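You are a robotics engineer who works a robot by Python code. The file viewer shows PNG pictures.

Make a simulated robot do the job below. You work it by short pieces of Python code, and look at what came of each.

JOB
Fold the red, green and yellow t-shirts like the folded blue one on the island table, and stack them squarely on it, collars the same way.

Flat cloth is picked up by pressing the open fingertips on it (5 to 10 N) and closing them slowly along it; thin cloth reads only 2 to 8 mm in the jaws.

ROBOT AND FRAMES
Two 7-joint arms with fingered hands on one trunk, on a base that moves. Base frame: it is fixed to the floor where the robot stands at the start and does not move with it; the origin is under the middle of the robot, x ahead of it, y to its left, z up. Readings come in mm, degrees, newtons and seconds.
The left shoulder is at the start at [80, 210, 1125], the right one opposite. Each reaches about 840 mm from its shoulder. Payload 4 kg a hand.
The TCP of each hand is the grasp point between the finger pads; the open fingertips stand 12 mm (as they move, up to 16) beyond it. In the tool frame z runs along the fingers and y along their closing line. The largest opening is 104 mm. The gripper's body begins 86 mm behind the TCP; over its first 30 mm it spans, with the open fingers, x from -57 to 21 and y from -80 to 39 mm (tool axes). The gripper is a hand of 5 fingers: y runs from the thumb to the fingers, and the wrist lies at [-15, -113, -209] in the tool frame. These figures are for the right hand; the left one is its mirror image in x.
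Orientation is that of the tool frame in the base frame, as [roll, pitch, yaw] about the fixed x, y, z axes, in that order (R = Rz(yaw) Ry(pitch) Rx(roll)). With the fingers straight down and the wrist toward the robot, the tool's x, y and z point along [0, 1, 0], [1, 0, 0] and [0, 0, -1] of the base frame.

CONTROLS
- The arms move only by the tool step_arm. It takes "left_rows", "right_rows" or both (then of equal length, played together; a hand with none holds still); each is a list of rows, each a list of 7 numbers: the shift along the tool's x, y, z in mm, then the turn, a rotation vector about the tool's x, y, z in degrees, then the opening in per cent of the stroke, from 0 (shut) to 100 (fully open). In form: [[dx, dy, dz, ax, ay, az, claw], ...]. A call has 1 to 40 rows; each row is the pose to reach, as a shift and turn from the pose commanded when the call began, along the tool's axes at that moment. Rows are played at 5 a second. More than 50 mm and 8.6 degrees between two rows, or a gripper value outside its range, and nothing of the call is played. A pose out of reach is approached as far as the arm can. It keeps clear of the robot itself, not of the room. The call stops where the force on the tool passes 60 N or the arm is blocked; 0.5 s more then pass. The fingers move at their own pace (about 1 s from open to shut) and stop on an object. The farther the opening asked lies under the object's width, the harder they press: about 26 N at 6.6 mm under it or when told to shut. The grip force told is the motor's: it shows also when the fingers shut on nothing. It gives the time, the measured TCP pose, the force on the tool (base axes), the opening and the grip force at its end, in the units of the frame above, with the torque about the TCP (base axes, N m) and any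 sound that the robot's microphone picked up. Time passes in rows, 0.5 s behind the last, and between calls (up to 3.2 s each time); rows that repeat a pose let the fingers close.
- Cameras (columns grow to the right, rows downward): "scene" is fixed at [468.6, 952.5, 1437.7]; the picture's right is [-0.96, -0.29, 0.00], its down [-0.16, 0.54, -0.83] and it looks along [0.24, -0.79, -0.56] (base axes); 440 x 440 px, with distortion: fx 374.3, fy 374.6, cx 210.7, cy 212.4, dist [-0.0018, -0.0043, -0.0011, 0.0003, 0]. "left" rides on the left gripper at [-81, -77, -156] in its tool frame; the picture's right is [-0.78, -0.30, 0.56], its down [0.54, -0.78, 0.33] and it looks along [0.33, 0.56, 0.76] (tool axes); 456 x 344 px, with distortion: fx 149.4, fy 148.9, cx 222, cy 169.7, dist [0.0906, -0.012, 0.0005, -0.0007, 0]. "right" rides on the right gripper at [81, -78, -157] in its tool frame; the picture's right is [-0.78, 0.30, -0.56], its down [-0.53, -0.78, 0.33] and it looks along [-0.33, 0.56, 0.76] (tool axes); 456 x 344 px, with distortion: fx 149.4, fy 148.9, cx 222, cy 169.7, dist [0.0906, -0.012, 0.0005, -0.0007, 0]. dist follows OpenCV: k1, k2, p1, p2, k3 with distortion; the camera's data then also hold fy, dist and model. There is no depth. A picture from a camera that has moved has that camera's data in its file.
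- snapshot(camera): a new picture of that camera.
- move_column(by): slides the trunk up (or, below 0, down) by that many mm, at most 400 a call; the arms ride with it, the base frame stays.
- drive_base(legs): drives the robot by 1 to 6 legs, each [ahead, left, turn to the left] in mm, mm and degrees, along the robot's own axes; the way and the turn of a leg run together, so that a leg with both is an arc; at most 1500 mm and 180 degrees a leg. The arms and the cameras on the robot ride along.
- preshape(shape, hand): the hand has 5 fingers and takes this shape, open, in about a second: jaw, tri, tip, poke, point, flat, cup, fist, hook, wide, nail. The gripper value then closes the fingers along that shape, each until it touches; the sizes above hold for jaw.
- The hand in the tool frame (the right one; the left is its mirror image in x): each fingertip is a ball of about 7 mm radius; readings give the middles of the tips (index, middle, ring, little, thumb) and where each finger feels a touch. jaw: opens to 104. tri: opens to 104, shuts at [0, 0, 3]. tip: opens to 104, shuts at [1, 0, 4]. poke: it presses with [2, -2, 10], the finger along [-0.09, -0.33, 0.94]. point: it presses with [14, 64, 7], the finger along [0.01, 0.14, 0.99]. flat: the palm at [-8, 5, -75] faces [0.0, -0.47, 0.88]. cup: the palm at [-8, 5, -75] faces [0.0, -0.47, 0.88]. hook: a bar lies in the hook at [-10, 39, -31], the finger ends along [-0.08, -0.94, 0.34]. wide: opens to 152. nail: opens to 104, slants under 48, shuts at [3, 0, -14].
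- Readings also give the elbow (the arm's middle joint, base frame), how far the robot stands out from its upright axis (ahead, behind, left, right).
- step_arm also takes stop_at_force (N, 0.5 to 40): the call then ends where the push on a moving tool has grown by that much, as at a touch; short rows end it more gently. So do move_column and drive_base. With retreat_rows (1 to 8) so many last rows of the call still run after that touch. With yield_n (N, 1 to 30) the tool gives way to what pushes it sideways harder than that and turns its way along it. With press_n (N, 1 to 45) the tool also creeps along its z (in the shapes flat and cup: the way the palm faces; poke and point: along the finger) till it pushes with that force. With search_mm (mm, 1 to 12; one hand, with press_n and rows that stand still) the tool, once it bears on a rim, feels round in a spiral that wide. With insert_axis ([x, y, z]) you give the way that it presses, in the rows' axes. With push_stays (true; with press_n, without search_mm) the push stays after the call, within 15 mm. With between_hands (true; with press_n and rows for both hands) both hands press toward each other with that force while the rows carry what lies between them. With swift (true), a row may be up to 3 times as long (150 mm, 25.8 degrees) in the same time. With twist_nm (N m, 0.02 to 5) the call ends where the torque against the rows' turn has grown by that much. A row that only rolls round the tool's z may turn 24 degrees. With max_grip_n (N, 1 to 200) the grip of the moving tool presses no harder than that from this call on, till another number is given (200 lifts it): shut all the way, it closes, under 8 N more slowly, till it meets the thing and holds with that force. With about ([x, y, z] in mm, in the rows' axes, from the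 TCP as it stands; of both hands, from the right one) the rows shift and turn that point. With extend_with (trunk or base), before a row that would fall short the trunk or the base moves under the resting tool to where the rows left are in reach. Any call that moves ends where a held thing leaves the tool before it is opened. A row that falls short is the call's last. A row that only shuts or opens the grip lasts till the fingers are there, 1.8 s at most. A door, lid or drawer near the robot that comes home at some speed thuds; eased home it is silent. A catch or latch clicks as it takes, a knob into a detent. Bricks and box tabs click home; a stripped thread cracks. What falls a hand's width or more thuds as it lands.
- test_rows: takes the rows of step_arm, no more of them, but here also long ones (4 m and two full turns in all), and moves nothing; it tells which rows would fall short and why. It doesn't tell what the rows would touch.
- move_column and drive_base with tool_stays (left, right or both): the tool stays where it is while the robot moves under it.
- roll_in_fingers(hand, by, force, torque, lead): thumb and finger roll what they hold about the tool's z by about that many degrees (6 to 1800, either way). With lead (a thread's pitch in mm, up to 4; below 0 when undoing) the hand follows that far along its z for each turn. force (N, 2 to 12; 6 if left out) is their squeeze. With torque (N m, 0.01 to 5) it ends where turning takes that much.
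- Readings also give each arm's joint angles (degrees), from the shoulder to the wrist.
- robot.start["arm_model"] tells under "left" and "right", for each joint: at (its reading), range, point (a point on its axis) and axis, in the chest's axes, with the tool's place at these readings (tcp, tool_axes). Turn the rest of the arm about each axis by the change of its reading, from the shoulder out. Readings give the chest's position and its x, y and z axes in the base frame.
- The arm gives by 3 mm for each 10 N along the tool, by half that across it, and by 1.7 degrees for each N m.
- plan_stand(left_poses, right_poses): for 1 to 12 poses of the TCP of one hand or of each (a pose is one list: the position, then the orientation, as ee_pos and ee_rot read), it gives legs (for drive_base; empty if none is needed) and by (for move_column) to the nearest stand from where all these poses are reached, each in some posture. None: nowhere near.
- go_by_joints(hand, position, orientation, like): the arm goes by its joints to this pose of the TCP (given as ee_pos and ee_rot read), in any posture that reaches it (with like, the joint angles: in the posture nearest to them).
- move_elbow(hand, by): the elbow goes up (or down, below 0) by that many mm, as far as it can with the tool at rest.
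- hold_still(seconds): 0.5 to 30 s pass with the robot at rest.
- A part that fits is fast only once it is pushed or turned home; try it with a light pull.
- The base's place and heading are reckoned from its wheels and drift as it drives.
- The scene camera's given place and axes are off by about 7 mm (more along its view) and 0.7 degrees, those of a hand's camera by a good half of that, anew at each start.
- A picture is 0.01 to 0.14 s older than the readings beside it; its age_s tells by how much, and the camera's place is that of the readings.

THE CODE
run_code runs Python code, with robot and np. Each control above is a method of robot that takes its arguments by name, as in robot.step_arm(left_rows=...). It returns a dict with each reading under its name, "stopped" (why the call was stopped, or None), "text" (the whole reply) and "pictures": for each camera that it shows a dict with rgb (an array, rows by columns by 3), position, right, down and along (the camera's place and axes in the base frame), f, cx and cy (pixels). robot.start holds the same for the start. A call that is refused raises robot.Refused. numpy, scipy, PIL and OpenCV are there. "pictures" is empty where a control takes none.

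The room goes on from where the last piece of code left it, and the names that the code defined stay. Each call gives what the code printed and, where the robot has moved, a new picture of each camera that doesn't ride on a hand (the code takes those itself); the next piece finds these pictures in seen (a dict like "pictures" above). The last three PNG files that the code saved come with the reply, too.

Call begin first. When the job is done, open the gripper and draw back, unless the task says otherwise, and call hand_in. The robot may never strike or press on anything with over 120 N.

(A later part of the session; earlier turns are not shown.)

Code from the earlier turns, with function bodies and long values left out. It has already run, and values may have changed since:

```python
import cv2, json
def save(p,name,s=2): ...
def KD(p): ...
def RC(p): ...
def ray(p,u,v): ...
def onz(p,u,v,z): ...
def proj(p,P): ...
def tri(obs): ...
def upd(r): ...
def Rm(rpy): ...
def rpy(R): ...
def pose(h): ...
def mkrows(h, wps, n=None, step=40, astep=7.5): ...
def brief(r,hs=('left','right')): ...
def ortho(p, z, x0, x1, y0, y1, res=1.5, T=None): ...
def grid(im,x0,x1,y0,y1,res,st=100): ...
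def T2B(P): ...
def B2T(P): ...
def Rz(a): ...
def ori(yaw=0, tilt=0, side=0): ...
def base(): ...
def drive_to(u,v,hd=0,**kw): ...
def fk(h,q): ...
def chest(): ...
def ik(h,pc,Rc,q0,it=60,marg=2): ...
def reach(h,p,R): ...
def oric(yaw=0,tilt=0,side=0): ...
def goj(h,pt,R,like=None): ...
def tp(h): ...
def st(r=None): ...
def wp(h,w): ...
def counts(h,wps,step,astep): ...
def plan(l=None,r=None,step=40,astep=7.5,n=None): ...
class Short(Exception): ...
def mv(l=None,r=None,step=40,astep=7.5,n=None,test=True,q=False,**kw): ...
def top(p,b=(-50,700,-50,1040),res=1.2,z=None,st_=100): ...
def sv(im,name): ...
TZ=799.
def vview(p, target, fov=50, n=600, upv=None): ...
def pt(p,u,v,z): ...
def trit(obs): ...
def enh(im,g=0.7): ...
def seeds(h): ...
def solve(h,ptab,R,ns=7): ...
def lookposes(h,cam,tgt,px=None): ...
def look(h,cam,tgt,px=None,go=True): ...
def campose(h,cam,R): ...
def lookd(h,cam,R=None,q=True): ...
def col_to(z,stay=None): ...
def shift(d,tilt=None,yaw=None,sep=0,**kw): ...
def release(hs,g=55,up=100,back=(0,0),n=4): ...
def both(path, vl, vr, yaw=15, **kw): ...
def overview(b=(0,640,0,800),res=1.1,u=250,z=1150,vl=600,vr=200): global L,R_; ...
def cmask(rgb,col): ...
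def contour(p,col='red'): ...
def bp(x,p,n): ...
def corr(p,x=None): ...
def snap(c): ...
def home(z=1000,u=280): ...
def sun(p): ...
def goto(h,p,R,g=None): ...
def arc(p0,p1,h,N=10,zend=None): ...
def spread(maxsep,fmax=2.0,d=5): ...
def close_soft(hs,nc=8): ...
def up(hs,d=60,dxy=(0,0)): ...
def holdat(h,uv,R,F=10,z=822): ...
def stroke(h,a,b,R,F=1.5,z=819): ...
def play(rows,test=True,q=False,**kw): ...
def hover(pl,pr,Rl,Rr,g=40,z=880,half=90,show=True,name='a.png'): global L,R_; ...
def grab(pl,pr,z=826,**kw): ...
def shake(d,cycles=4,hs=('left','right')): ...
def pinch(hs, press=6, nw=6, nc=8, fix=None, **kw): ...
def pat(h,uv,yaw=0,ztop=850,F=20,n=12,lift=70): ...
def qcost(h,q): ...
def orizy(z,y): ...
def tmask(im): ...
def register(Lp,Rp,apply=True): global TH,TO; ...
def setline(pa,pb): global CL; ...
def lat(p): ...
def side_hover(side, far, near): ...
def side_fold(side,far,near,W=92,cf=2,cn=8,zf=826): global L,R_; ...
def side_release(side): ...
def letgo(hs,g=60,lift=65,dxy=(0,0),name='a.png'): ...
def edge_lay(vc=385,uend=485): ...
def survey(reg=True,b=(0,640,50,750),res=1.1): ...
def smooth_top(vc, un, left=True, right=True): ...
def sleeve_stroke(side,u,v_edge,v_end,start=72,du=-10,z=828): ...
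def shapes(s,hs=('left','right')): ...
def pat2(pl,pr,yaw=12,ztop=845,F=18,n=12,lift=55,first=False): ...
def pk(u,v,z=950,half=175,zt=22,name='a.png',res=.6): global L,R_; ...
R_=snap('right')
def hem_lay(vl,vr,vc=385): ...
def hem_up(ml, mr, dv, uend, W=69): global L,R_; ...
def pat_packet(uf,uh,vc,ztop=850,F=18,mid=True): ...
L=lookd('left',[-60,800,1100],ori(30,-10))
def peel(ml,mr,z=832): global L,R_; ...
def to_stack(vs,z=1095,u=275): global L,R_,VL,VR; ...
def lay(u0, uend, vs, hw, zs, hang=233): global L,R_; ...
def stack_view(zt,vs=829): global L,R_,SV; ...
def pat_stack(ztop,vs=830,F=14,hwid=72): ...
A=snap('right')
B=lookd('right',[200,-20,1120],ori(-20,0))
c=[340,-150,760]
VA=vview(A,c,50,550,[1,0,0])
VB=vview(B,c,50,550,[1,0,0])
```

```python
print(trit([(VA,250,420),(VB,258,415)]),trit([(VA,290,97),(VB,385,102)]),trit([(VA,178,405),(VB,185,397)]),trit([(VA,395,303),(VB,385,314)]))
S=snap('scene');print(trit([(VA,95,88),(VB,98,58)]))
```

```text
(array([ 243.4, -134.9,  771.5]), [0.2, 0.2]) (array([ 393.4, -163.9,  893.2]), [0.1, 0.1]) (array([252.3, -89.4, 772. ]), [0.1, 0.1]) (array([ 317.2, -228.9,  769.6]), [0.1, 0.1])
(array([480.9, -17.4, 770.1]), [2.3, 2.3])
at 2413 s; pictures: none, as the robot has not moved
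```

```python
col_to(1260)
mv(r=[([368,-160,960],ori(-25,10),85)],q=True)
mv(r=[([368,-160,845],None)],step=15,stop_at_force=8)
close_soft(['right'],nc=8)
mv(r=[([360,-160,1000],None),([340,-150,1080],ori(-25,20))],step=20)
col_to(1450)
mv(r=[([330,-130,1380],ori(-20,45))],step=25)
save(snap('scene'),'a.png',1)
```

```text
l [300.8 330.2 979.5] F [0.3, 0.3, -0.1] open 103.9 grip 0.1 q [ 65  33 -72 120  30 -88  13]
  r [ 370.6 -162.   842.5] F [-0.1, 0.6, 0.4] open 87.7 grip 0.0 q [-15  54  55  37 -20 -36 -31]
closed [('r', array([ 370., -162.,  842.]), 16.0, -0.3)]
  l [300.5 329.5 978.8] F [0.7, 0.0, -0.3] open 103.9 grip 0.0 q [ 64  34 -71 120  30 -89  13]
  r [ 340.  -149.9 1081.1] F [0.5, 0.7, -1.3] open 12.5 grip 14.0 q [-28  62  54  77 -20 -66 -35]
  l [ 300.9  330.3 1169.4] F [-0.4, 0.5, -0.5] open 103.9 grip 0.0 q [ 65  33 -71 120  29 -89  13]
  r [ 328.4 -129.1 1380.2] F [0.1, -0.4, -1.1] open 11.6 grip 14.3 q [-33  58  55  94   4 -61 -48]
at 2432 s; pictures: scene, a.png
```

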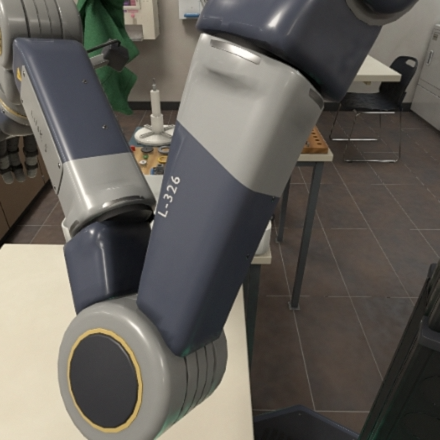

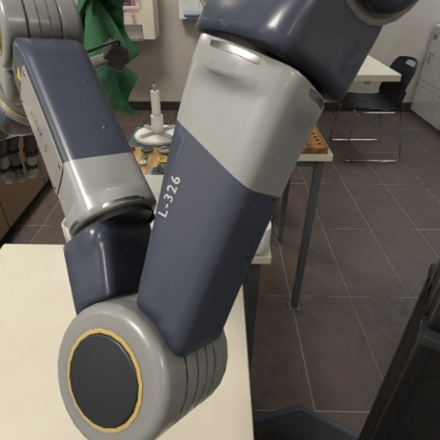

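```python
drive_to(-190,385,0)
mv(l=[([250,720,1150],ori(-10,10))],r=[([330,330,1330],ori(20,45))],q=True)
shake([55,0,25],4,hs=['right'])
Lk=look('left',[60,640,1230],[330,330,1130]);V=vview(Lk,[330,330,1130],75,600);sv(enh(V['rgb'],.6),'a.png')
```

```text
base [-189.6  384.7   -0. ] None
look left 1.7 [ 204.  596. 1111.] [ 53. -14.  -6. 105.  73. -80. -46.]
at 2451 s; pictures: scene, a.png
```

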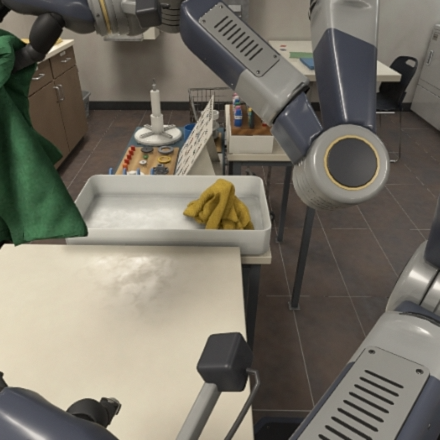

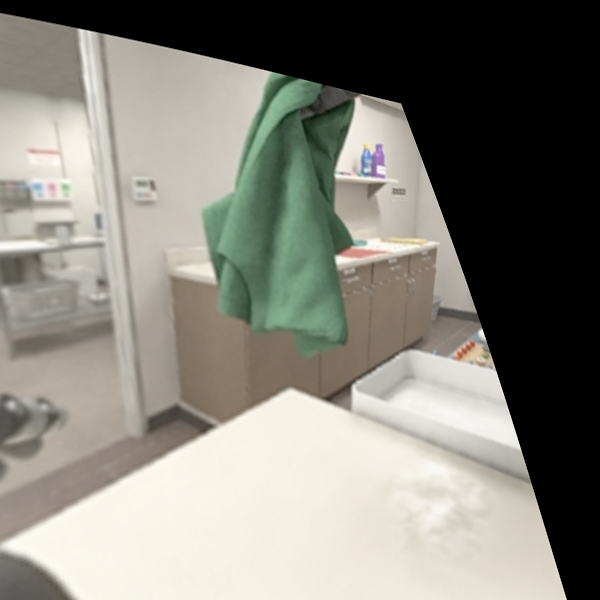

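```python
mv(l=[([200,760,1100],ori(-10,10))],q=True)
mv(r=[([330,500,1150],ori(20,20))],q=True)
col_to(1330,stay='both')
mv(r=[([330,470,1060],ori(20,10)),([330,350,930],ori(20,5)),([330,220,860],ori(20,0)),([330,200,845],None)],step=25,q=True)
letgo(['right'],g=90,lift=130,dxy=(0,-40),name='b.png')
L=lookd('left',[260,430,1080],ori(-20));R_=lookd('right',[260,230,1080],ori(20))
b_=(170,490,120,540);sv(enh(np.hstack([top(L,b_,.65,z=TZ+15,st_=50),top(R_,b_,.65,z=TZ+15,st_=50)]),.6),'a.png')
```

```text
at 2473 s; pictures: scene, b.png, a.png
```

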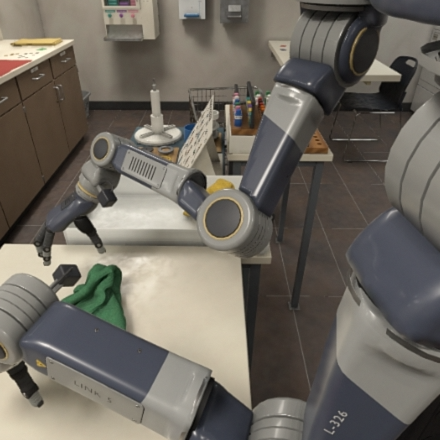

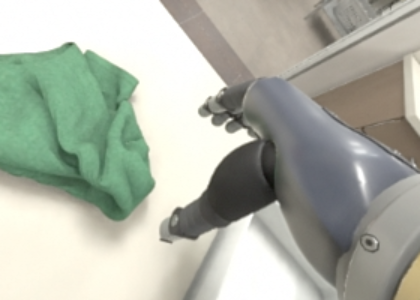

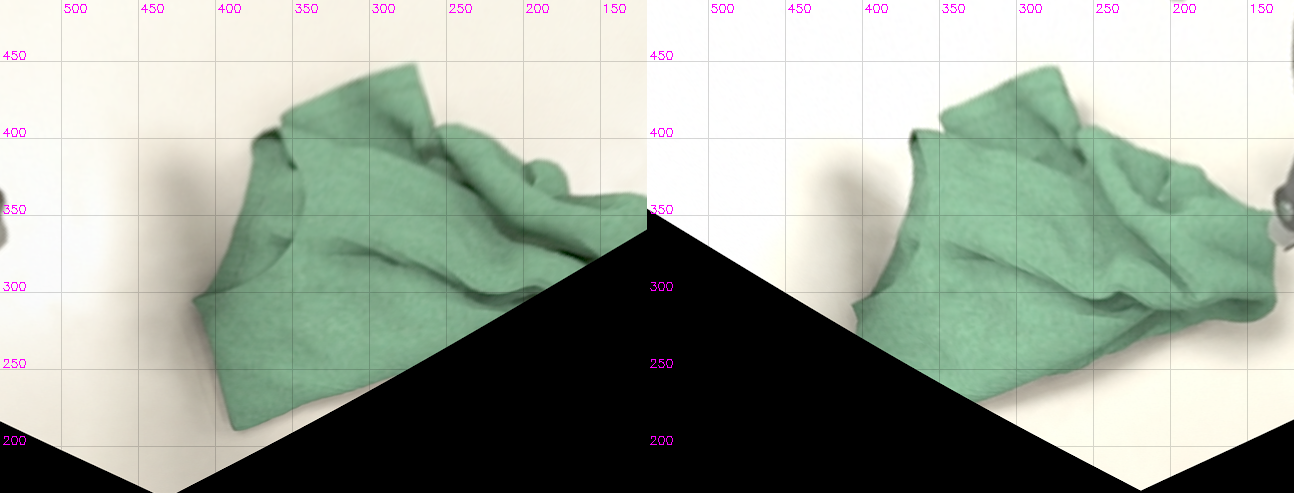

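```python
mv(r=[([200,80,1000],ori(10,5))],q=True)
goto('left',campose('left',[330,600,960],ori(-100,25)),ori(-100,25));L=snap('left');st();sv(enh(vview(L,[330,370,815],60,600)['rgb'],.6)[100:500],'a.png')
```

```text
Traceback (most recent call last):
  File "code187", line 3, in <module>
    goto('left',campose('left',[330,600,960],ori(-100,25)),ori(-100,25));L=snap('left');st();sv(enh(vview(L,[330,370,815],60,600)['rgb'],.6)[100:500],'a.png')
    ~~~~^^^^^^^^^^^^^^^^^^^^^^^^^^^^^^^^^^^^^^^^^^^^^^^^^^^^^^^^^^^^^^^^
  File "code42", line 4, in goto
    r=goj(h,p,R,like=s[1])
                     ~^^^
TypeError: 'NoneType' object is not subscriptable
at 2475 s; pictures: scene
```

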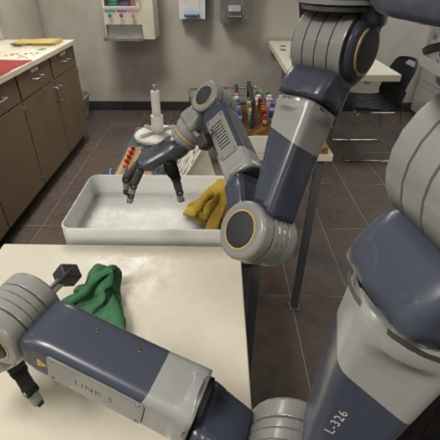

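```python
col_to(1270)
goto('left',[300,520,860],ori(-70,20));L=snap('left');sv(enh(vview(L,[330,370,815],65,600)['rgb'],.6)[100:520],'a.png')
```

```text
at 2479 s; pictures: scene, a.png
```

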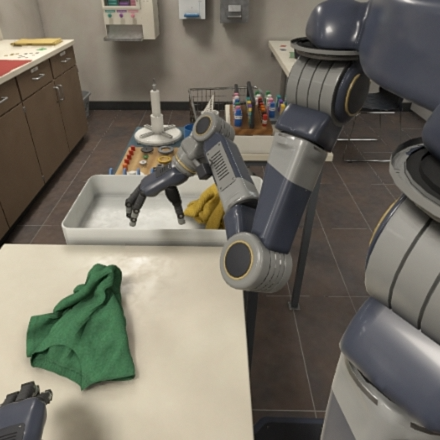

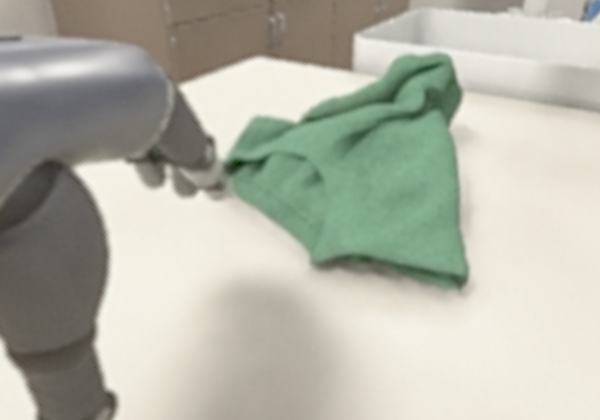

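```python
hover([340,368],None,ori(-95,0),None,g=40,z=890,half=70,name='b.png')
grab([340,368],None,z=828,nw=7,press=7)
mv(l=[([330,360,950],ori(-70,10)),([320,380,1100],ori(-30,25))],step=25)
col_to(1440)
mv(l=[([320,385,1370],ori(0,45))],q=True)
shake([55,0,25],5,hs=['left']);st()
Rk=look('right',[30,150,1230],[320,385,1130]);sv(enh(vview(Rk,[320,385,1130],85,600)['rgb'],.6),'a.png')
```

```text
stopped: stopped in row 14 (left hand): the held thing left the tool; the commanded pose is now the measured one ['stopped in row 14 (left hand): the held thing left the tool; the commanded pose is now the measured one']
  l [341.5 367.5 813.7] F [-0.1, -0.8, 2.9] open 7.0 grip 14.2 q [  0  46 -37  42  62 -72 -80]
  r [199.2  81.6 944.2] F [-0.5, 0.3, 0.2] open 92.4 grip 0.2 q [-46  33 101 122   7 -99 -70]
pinched [('l', array([342., 367., 813.]), 0.0, 7.7)]
  l [ 318.5  380.8 1098. ] F [-0.1, 0.0, 0.0] open 0.0 grip 13.9 q [  5  30 -32 115  13 -77   8]
  r [199.4  81.5 944. ] F [-0.8, 0.6, 0.9] open 92.4 grip 0.0 q [-46  33 101 122   7 -99 -70]
  l [ 320.   384.5 1371.2] F [0.7, -0.6, -0.7] open 0.0 grip 13.7 q [-13  38 -38 117 -37 -88  36]
  r [ 199.2   81.2 1112.2] F [-0.1, 0.2, 0.9] open 92.4 grip 0.0 q [-45  33 101 122   7 -99 -70]
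look right 0.6 [ 201.  154. 1140.] [-16. -32.  42. 115.  95. -45. -58.]
at 2504 s; pictures: scene, b.png, a.png
```

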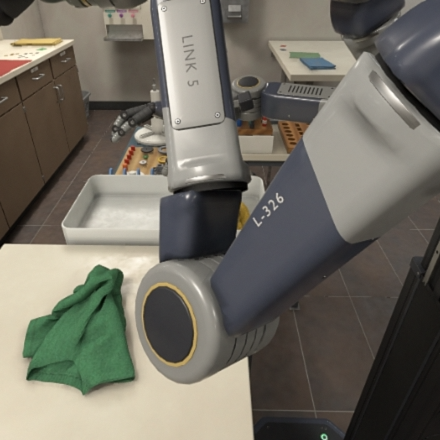

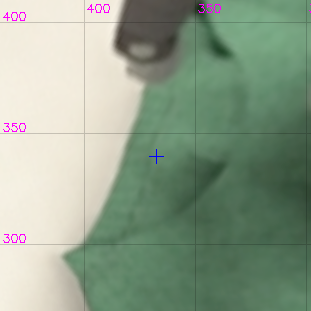

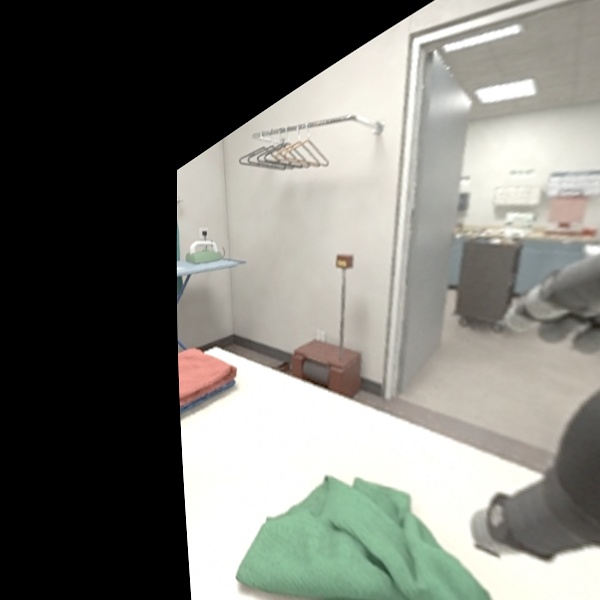

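```python
goto('right',[200,60,1100],ori(10,5))
col_to(1270);goto('left',[335,360,930],ori(-95,0),55)
hover([335,360],None,ori(-95,0),None,g=55,z=930,half=110)
```

```text
at 2517 s; pictures: scene, a.png
```

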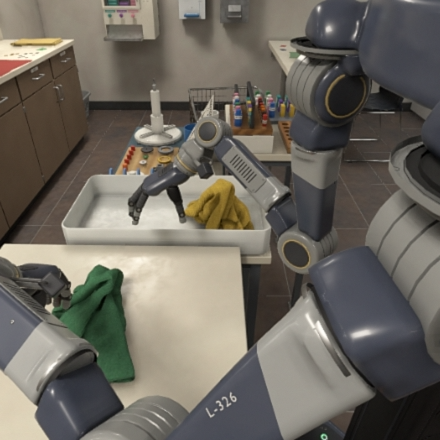

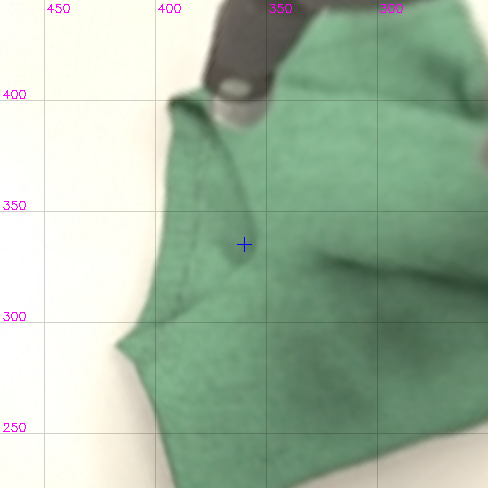

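```python
grab([335,370],None,z=828,nw=7,press=8,nc=10)
mv(l=[([330,370,930],ori(-80,5))],step=20)
```

```text
pinched [('l', array([334., 367., 816.]), 10.9, 7.1)]
  l [331.1 373.  924.7] F [-0.1, 0.2, -0.5] open 10.1 grip 13.6 q [ 14  43 -45  71  62 -76 -51]
  r [200.6  61.1 931.8] F [-0.3, 0.0, -0.2] open 92.4 grip 0.0 q [-18   1  59 118  30 -89 -43]
at 2525 s; pictures: scene
```

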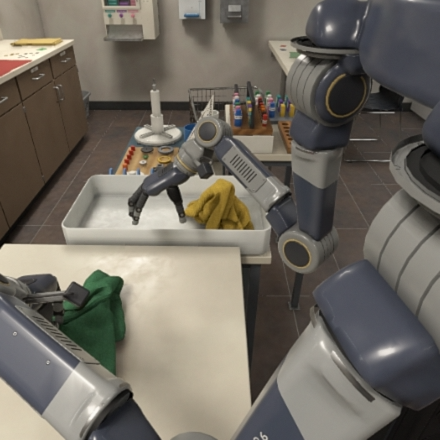

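```python
mv(l=[([320,380,1100],ori(-30,25))],step=25,q=True)
col_to(1440)
mv(l=[([320,385,1370],ori(0,45))],q=True)
shake([55,0,25],5,hs=['left']);st()
Rk=look('right',[30,150,1230],[320,385,1130]);sv(enh(vview(Rk,[320,385,1130],85,600)['rgb'],.6)[:,100:500],'a.png')
```

```text
l [ 319.8  384.8 1371.3] F [0.4, -0.1, -1.8] open 5.3 grip 13.8 q [ -6  42 -47 117 -33 -91  42]
  r [ 199.3   60.7 1101.2] F [0.3, -0.5, -0.6] open 92.4 grip 0.0 q [-16   1  57 118  31 -88 -43]
look right 0.4 [ 201.  154. 1140.] [-17. -33.  41. 115.  96. -44. -59.]
at 2538 s; pictures: scene, a.png
```

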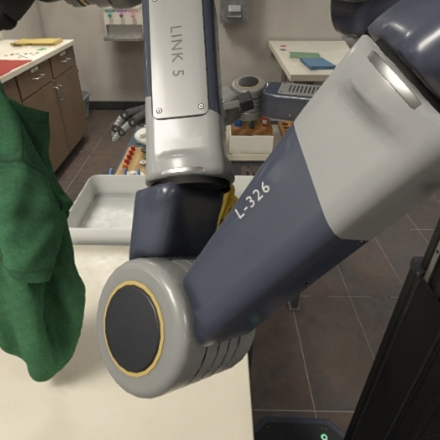

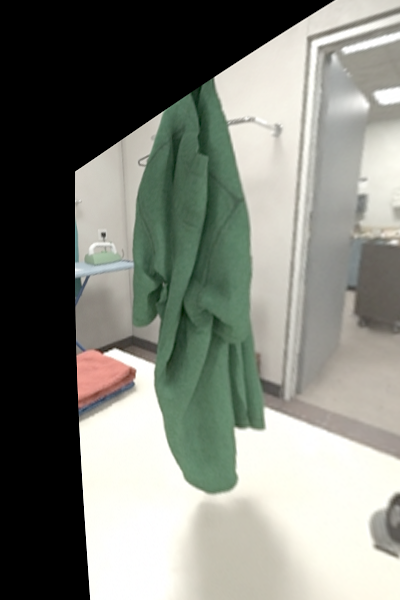

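```python
goto('right',[150,60,1150],ori(10,10))
drive_to(-320,385)
mv(l=[([130,385,1310],ori(0,35))],q=True)
mv(l=[([230,385,1150],ori(0,25)),([330,385,1040],ori(0,20))],step=25,q=True)
drive_to(-180,385);col_to(1270,stay='both')
mv(l=[([540,385,870],ori(0,20)),([545,385,828],None)],step=20,q=True)
letgo(['left'],lift=120,name='b.png')
```

```text
base [-323.2  388.9    0.1] None
base [-179.5  384.     0.1] None
at 2560 s; pictures: scene, b.png
```

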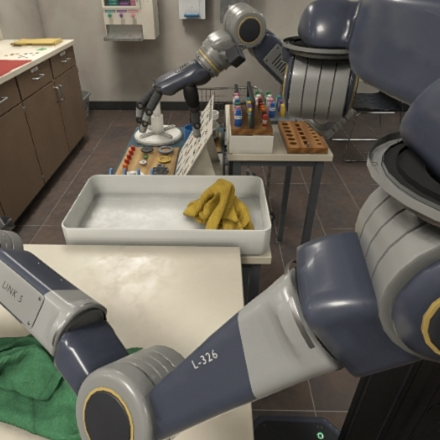

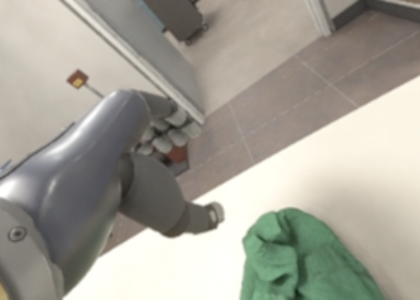

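```python
col_to(1310);home()
mv(l=[([400,530,980],ori(-15))],r=[([400,240,980],ori(15))],q=True)
L=snap('left');R_=snap('right');b_=(230,620,230,540);sv(enh(np.hstack([top(L,b_,.55,z=TZ+15,st_=50),top(R_,b_,.55,z=TZ+15,st_=50)]),.55),'a.png')
```

```text
at 2571 s; pictures: scene, a.png
```

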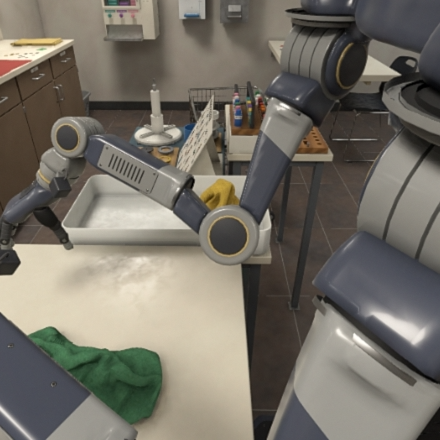

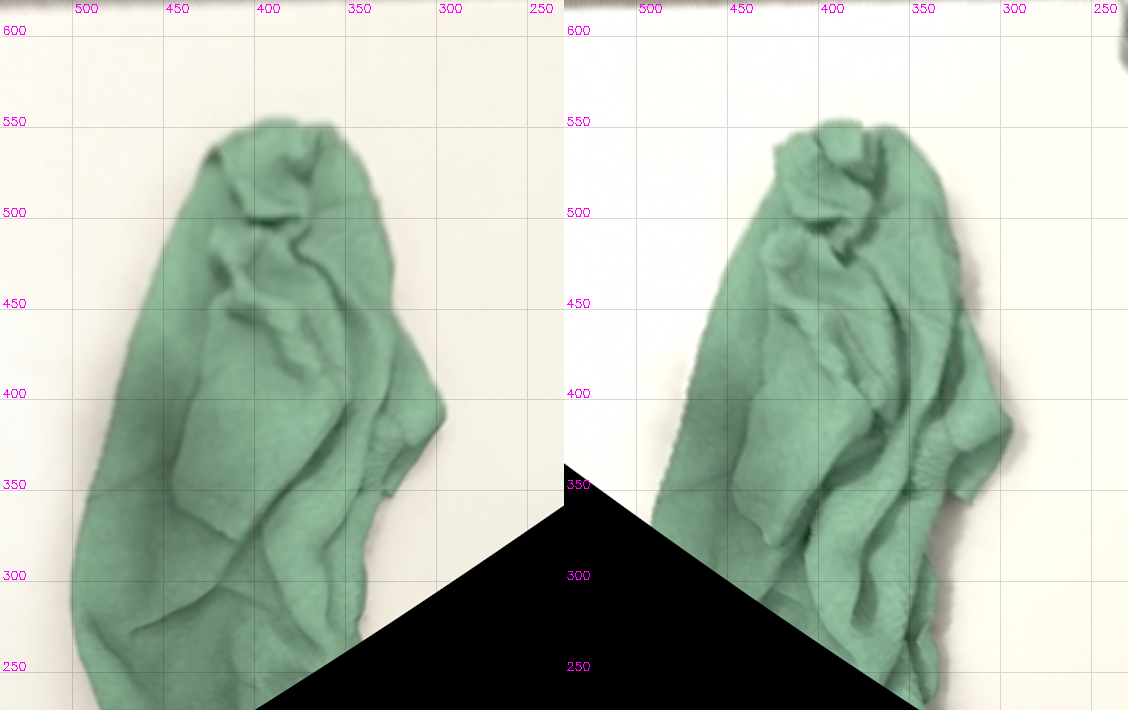

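```python
import inspect
st()
```

```text
  l [399.9 529.5 979.8] F [0.2, -0.5, 0.2] open 62.9 grip 0.1 q [ 36  43 -60  86  30 -71  14]
  r [400.3 237.8 979.9] F [1.3, -0.5, -0.1] open 92.4 grip 0.1 q [-38  40  53  87 -13 -78 -33]
at 2571 s; pictures: none, as the robot has not moved
```

```python
survey(b=(0,640,100,700),res=.9)
sv(enh(snap('scene')['rgb']),'b.png')
```

```text
far edge angle 0.57, corner (639,0), n 5 0
at 2577 s; pictures: scene, a.png, b.png
```

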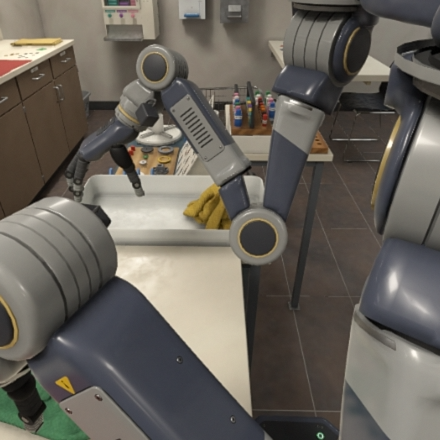

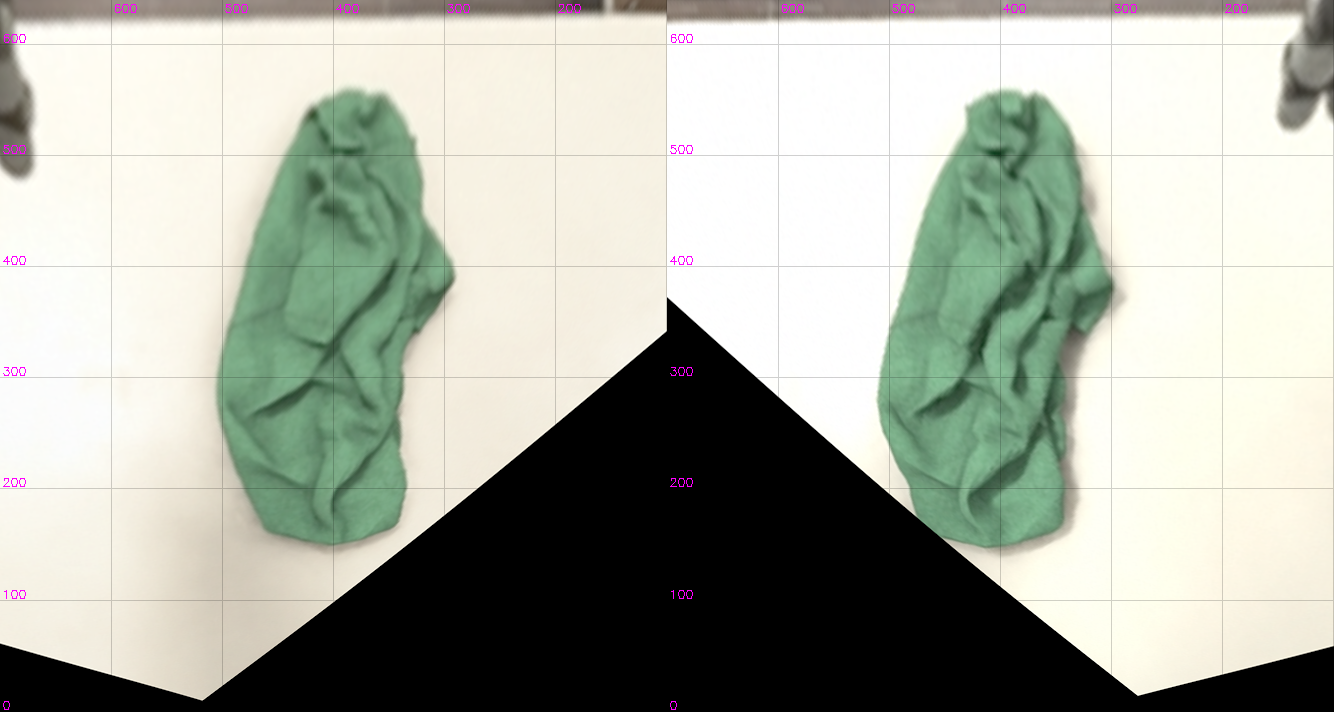

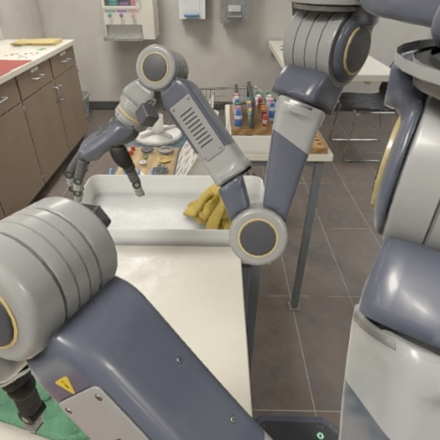

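```python
col_to(1270)
hover((360,425),(372,315),ori(-30,0),ori(35,0),g=40,z=910,half=120)
a=vview(L,[340,410,815],60,600,[1,0,0])['rgb'];b=vview(R_,[360,340,815],60,600,[1,0,0])['rgb']
sv(enh(np.hstack([a,b]),.6),'b.png');st()
```

```text
l [359.5 423.9 910.1] F [-0.2, -0.8, 1.1] open 41.7 grip 0.0 q [ 26  40 -64  86  29 -67  13]
  r [371.6 314.6 909.1] F [-0.3, 0.4, 0.3] open 40.5 grip 0.0 q [-41  36  48  83  -1 -79 -44]
at 2581 s; pictures: scene, a.png, b.png
```

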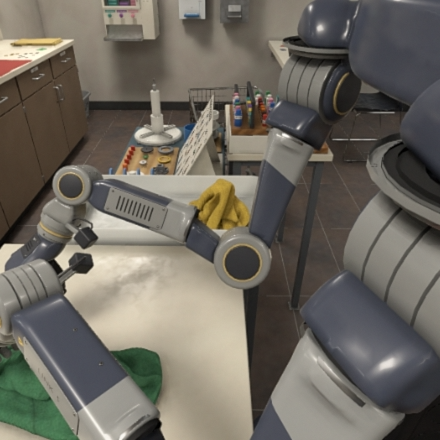

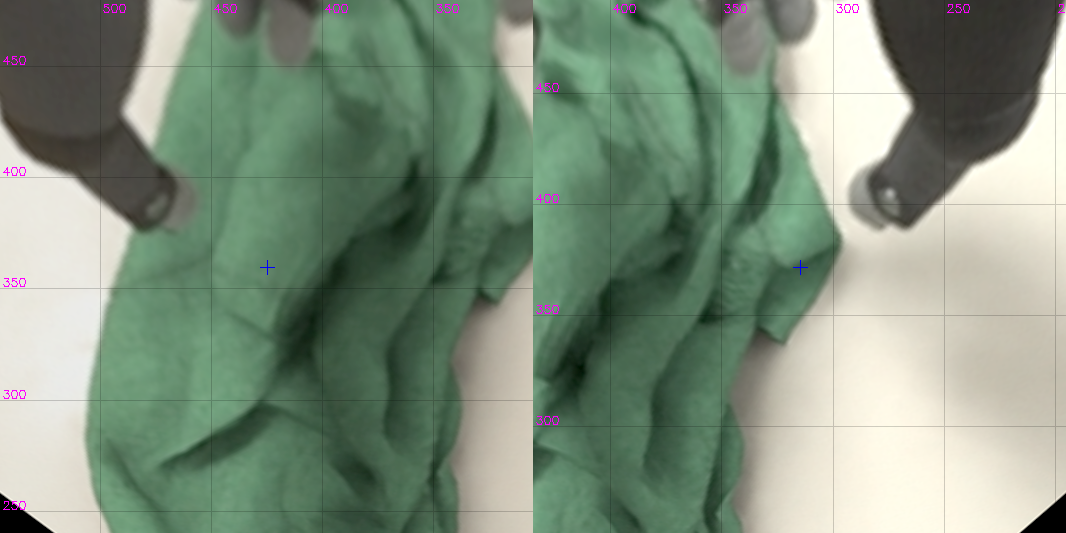

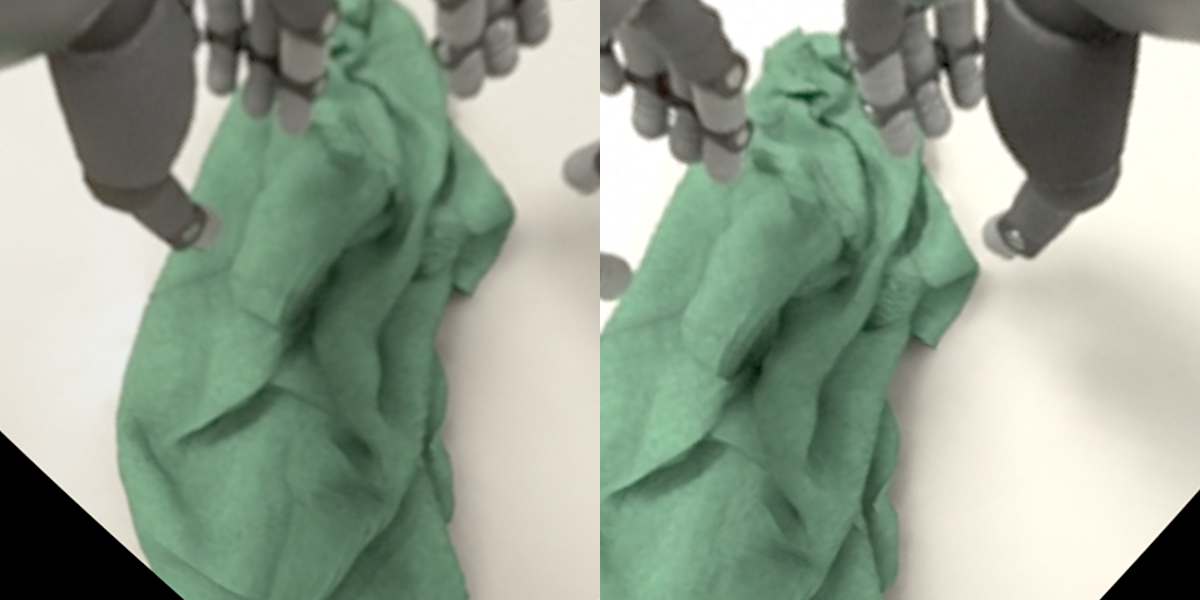

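```python
mv(l=[([362,420,860],None,45)],r=[([368,314,860],None,42)],q=True)
mv(l=[([362,420,822],None)],r=[([368,314,826],None)],step=15,q=True,test=False)
pinch(['right'],press=7,nw=6,nc=9)
close_soft(['left'])
r=mv(l=[([362,450,900],None)],r=[([368,290,900],None)],step=15,test=False)
L=snap('left');R_=snap('right');sv(enh(np.hstack([L['rgb'],R_['rgb']]),.6),'a.png')
```

```text
pinched [('r', array([370., 316., 816.]), 7.7, 6.7)]
closed [('l', array([362., 421., 823.]), 10.8, 1.3)]
  l [361.1 449.2 899.3] F [0.3, 0.1, -0.5] open 7.4 grip 13.7 q [ 30  38 -64  86  30 -66   8]
  r [365.9 289.8 895.5] F [-0.2, 0.7, -0.3] open 5.2 grip 14.0 q [-37  32  47  84   3 -79 -46]
at 2593 s; pictures: scene, a.png
```

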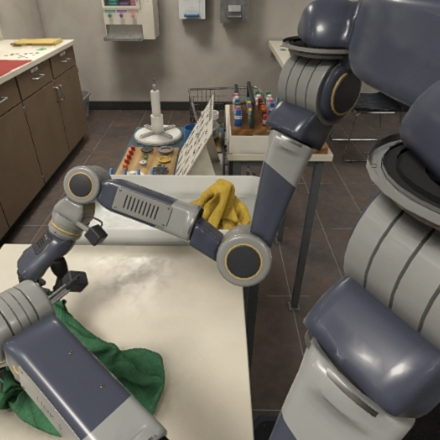

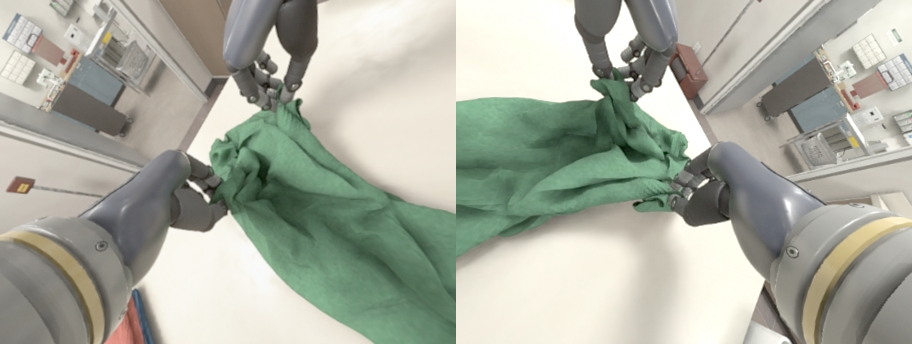

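```python
both([(350,1000,5)],480,290,yaw=20,step=20,q=True)
col_to(1440)
both([(330,1350,30)],500,270,yaw=10,step=25,q=True)
spread(500,fmax=2.0,d=12)
L=snap('left');R_=snap('right');sv(enh(np.hstack([L['rgb'],R_['rgb']]),.6),'a.png');st()
```

```text
sep 227 T 0.2; sep 251 T 0.1; sep 271 T -0.0; sep 297 T -0.2; sep 320 T 0.1; sep 343 T 0.5; sep 368 T 1.4; sep 389 T 3.7;
  l [ 329.5  581.4 1352.5] F [1.3, -3.4, -0.6] open 7.6 grip 14.3 q [ 47  48 -45 126  31 -85  21]
  r [ 328.   192.  1352.9] F [-1.5, 3.4, -0.9] open 5.3 grip 14.5 q [-32  49  47 125  -2 -99 -36]
at 2611 s; pictures: scene, a.png
```

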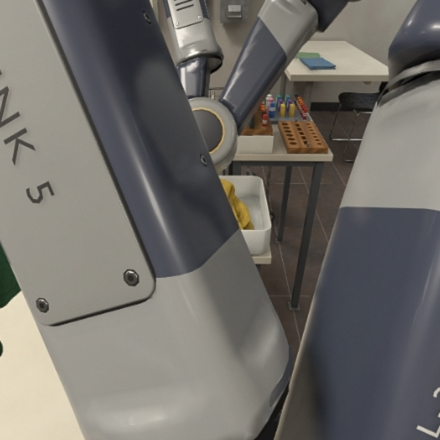

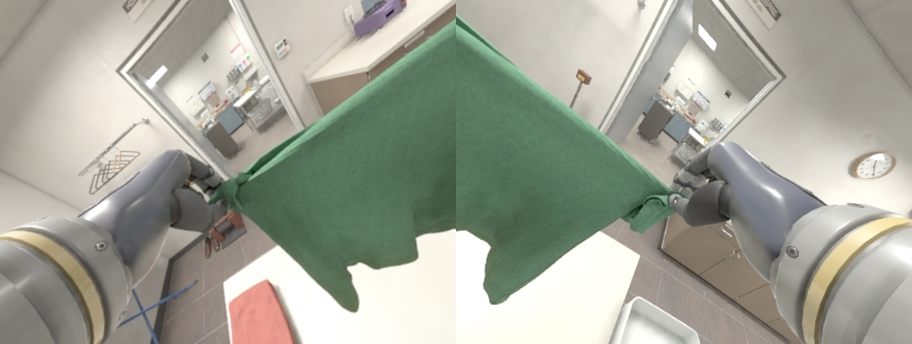

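```python
c=[335,385,1150]
a=vview(L,c,85,600)['rgb'];b=vview(R_,c,85,600)['rgb']
sv(enh(np.hstack([a,b]),.6),'a.png')
```

```text
at 2611 s; pictures: a.png
```

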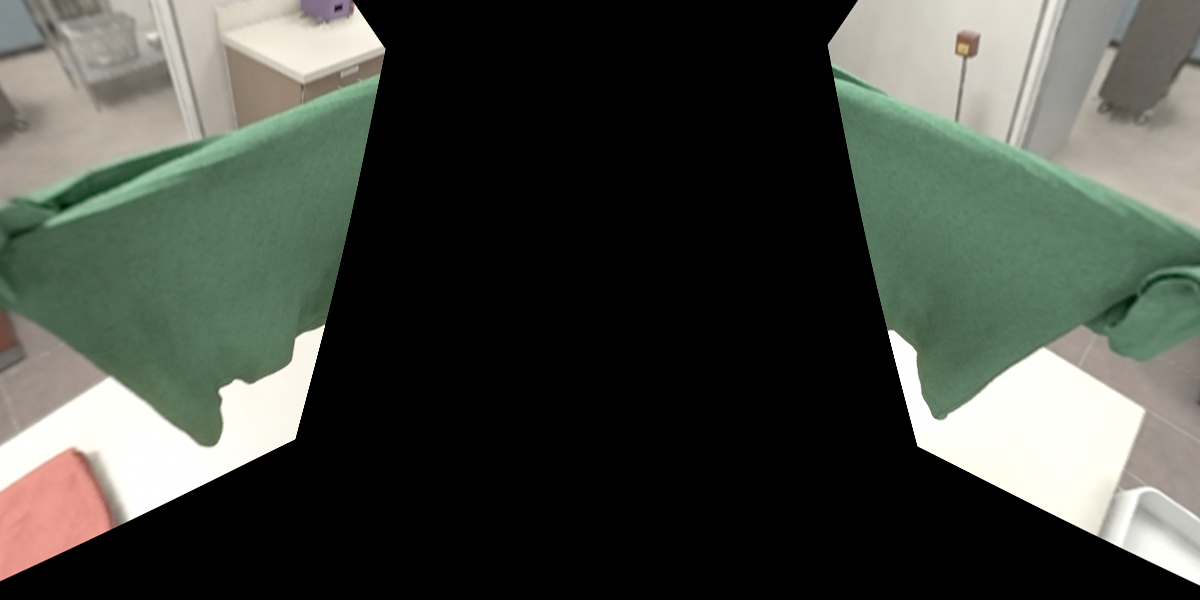

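```python
shift([0,0,0],sep=-8,q=True)
shake([45,0,20],3)
edge_lay(385,470)
survey(b=(0,640,80,700),res=.9)
```

```text
base [-549.3  384.1    0.2] None
base [-179.8  382.2    0.6] None
  l [470.3 571.5 824. ] F [0.6, -2.2, 0.7] open 7.6 grip 14.5 q [ 37  27 -59  73  -8 -31  36]
  r [470.4 195.8 823.1] F [-1.0, 1.6, -0.6] open 5.3 grip 14.2 q [-38  26  55  73   5 -30 -29]
far edge angle 1.16, corner (634,22), n 53 22
at 2645 s; pictures: scene, a.png
```

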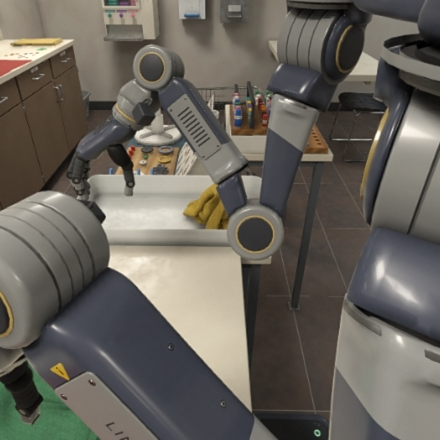

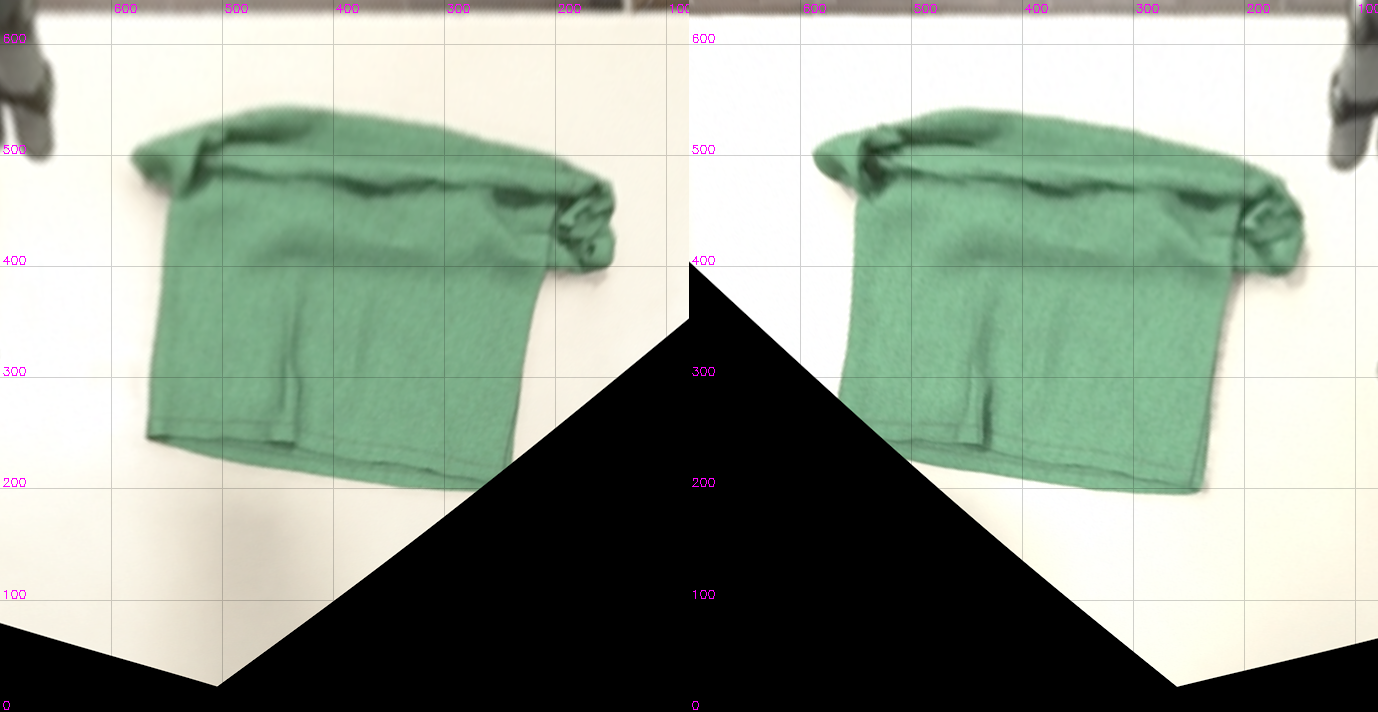

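```python
drive_to(-260,385);col_to(1260)
hover((264,549),(228,258),ori(-25,10),ori(15,10),g=44,z=890,half=70)
```

```text
base [-258.9  387.    -0.3] None
at 2650 s; pictures: scene, a.png
```

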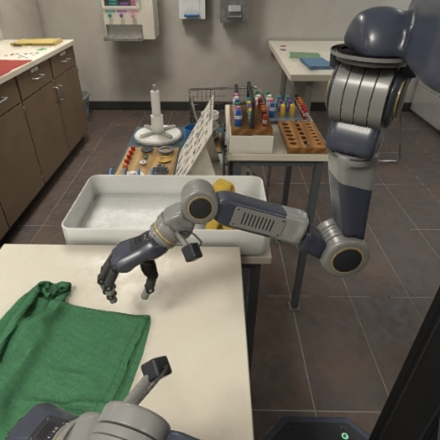

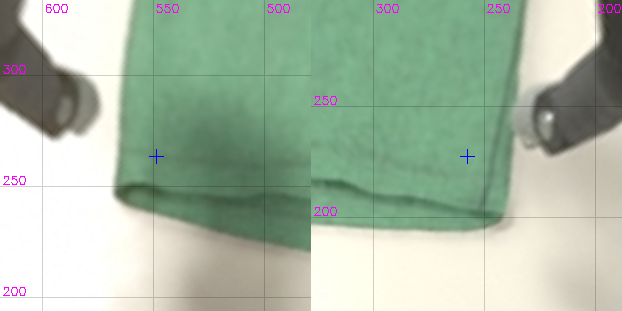

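```python
grab((264,549),(222,257),z=826,nw=7,press=7,nc=9)
a,b=tp('left'),tp('right')
mv(l=[([a[0]+15,a[1],880],None),([300,a[1]-5,1050],ori(-15,15))],r=[([b[0]+15,b[1],880],None),([300,b[1]-5,1050],ori(15,15))],step=20)
col_to(1440)
both([(300,1370,35)],535,240,yaw=15,step=25,q=True)
spread(330,fmax=1.2,d=6)
shake([55,0,25],4)
L=snap('left');R_=snap('right');sv(enh(np.hstack([L['rgb'],R_['rgb']]),.6),'a.png');st()
```

```text
pinched [('l', array([268., 547., 811.]), 8.3, 7.2), ('r', array([227., 258., 810.]), 6.7, 8.3)]
  l [ 300.3  541.8 1046.5] F [-0.2, -1.2, -0.8] open 6.4 grip 14.0 q [ 41  42 -53 107  28 -77  14]
  r [ 302.3  254.5 1045.9] F [-0.7, 0.2, 0.6] open 4.6 grip 14.2 q [-38  38  44 106  -6 -86 -28]
 sep 295 T 0.3; sep 308 T -0.0; sep 320 T 0.2; sep 329 T 0.7;
  l [ 299.2  549.8 1369.9] F [0.0, -0.9, -1.2] open 6.4 grip 13.8 q [ 42  49 -43 118  31 -74  17]
  r [ 298.   219.7 1369.9] F [0.2, 1.0, 0.0] open 4.6 grip 14.5 q [-31  50  44 118   3 -92 -35]
at 2675 s; pictures: scene, a.png
```

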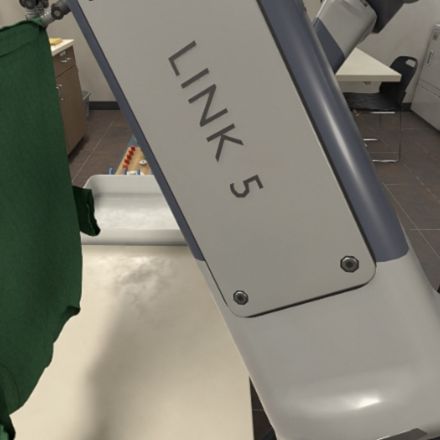

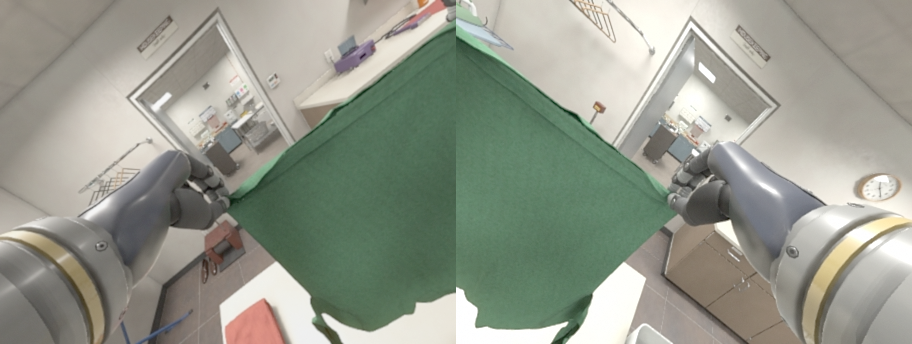

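```python
hem_lay(548,222)
drive_to(-200,385)
survey(b=(0,640,80,700),res=.9)
```

```text
base [-176.   383.3   -0.1] None
  l [ 87.1 549.  827.9] F [0.3, -1.8, -0.2] open 6.4 grip 13.8 q [ 54 -25 -26  81  27 -35 -66]
  r [ 89.  223.2 827.9] F [-0.2, 0.4, -0.6] open 4.7 grip 13.8 q [-45 -22  22  81   2 -23  10]
base [-195.   389.6   -0.6] None
far edge angle 0.01, corner (634,0), n 53 0
at 2710 s; pictures: scene, b.png, a.png
```

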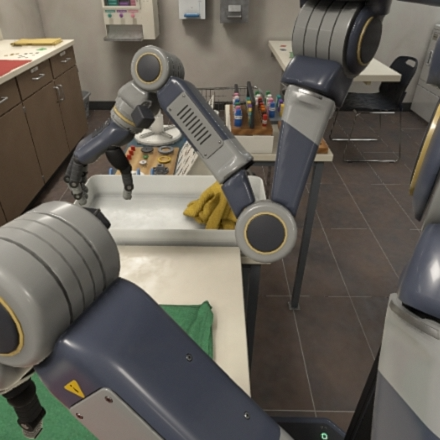

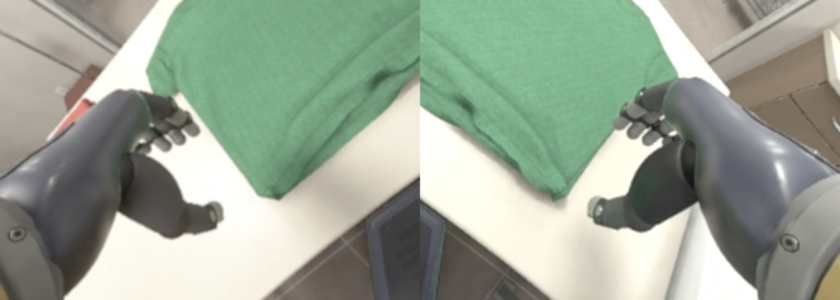

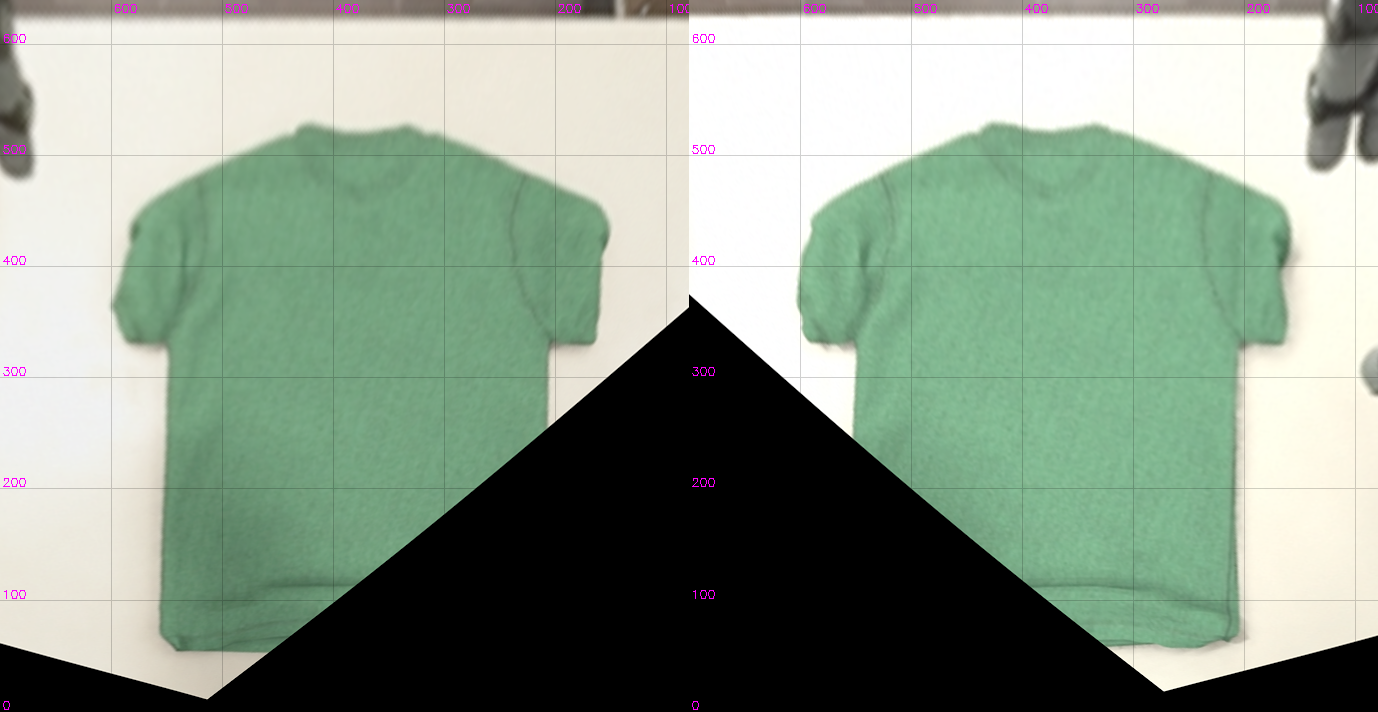

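```python
col_to(1260)
pk(450,378,z=920,half=120,zt=4,res=.45)
a=L;b=R_
mv(l=[([400,620,920],ori(-10))],r=[([400,130,920],ori(10))],q=True)
L=snap('left');R_=snap('right')
sv(enh(np.hstack([top(L,(290,540,440,640),.45,st_=50),top(R_,(290,540,110,310),.45,st_=50)]),.6),'b.png')
```

```text
at 2715 s; pictures: scene, a.png, b.png
```

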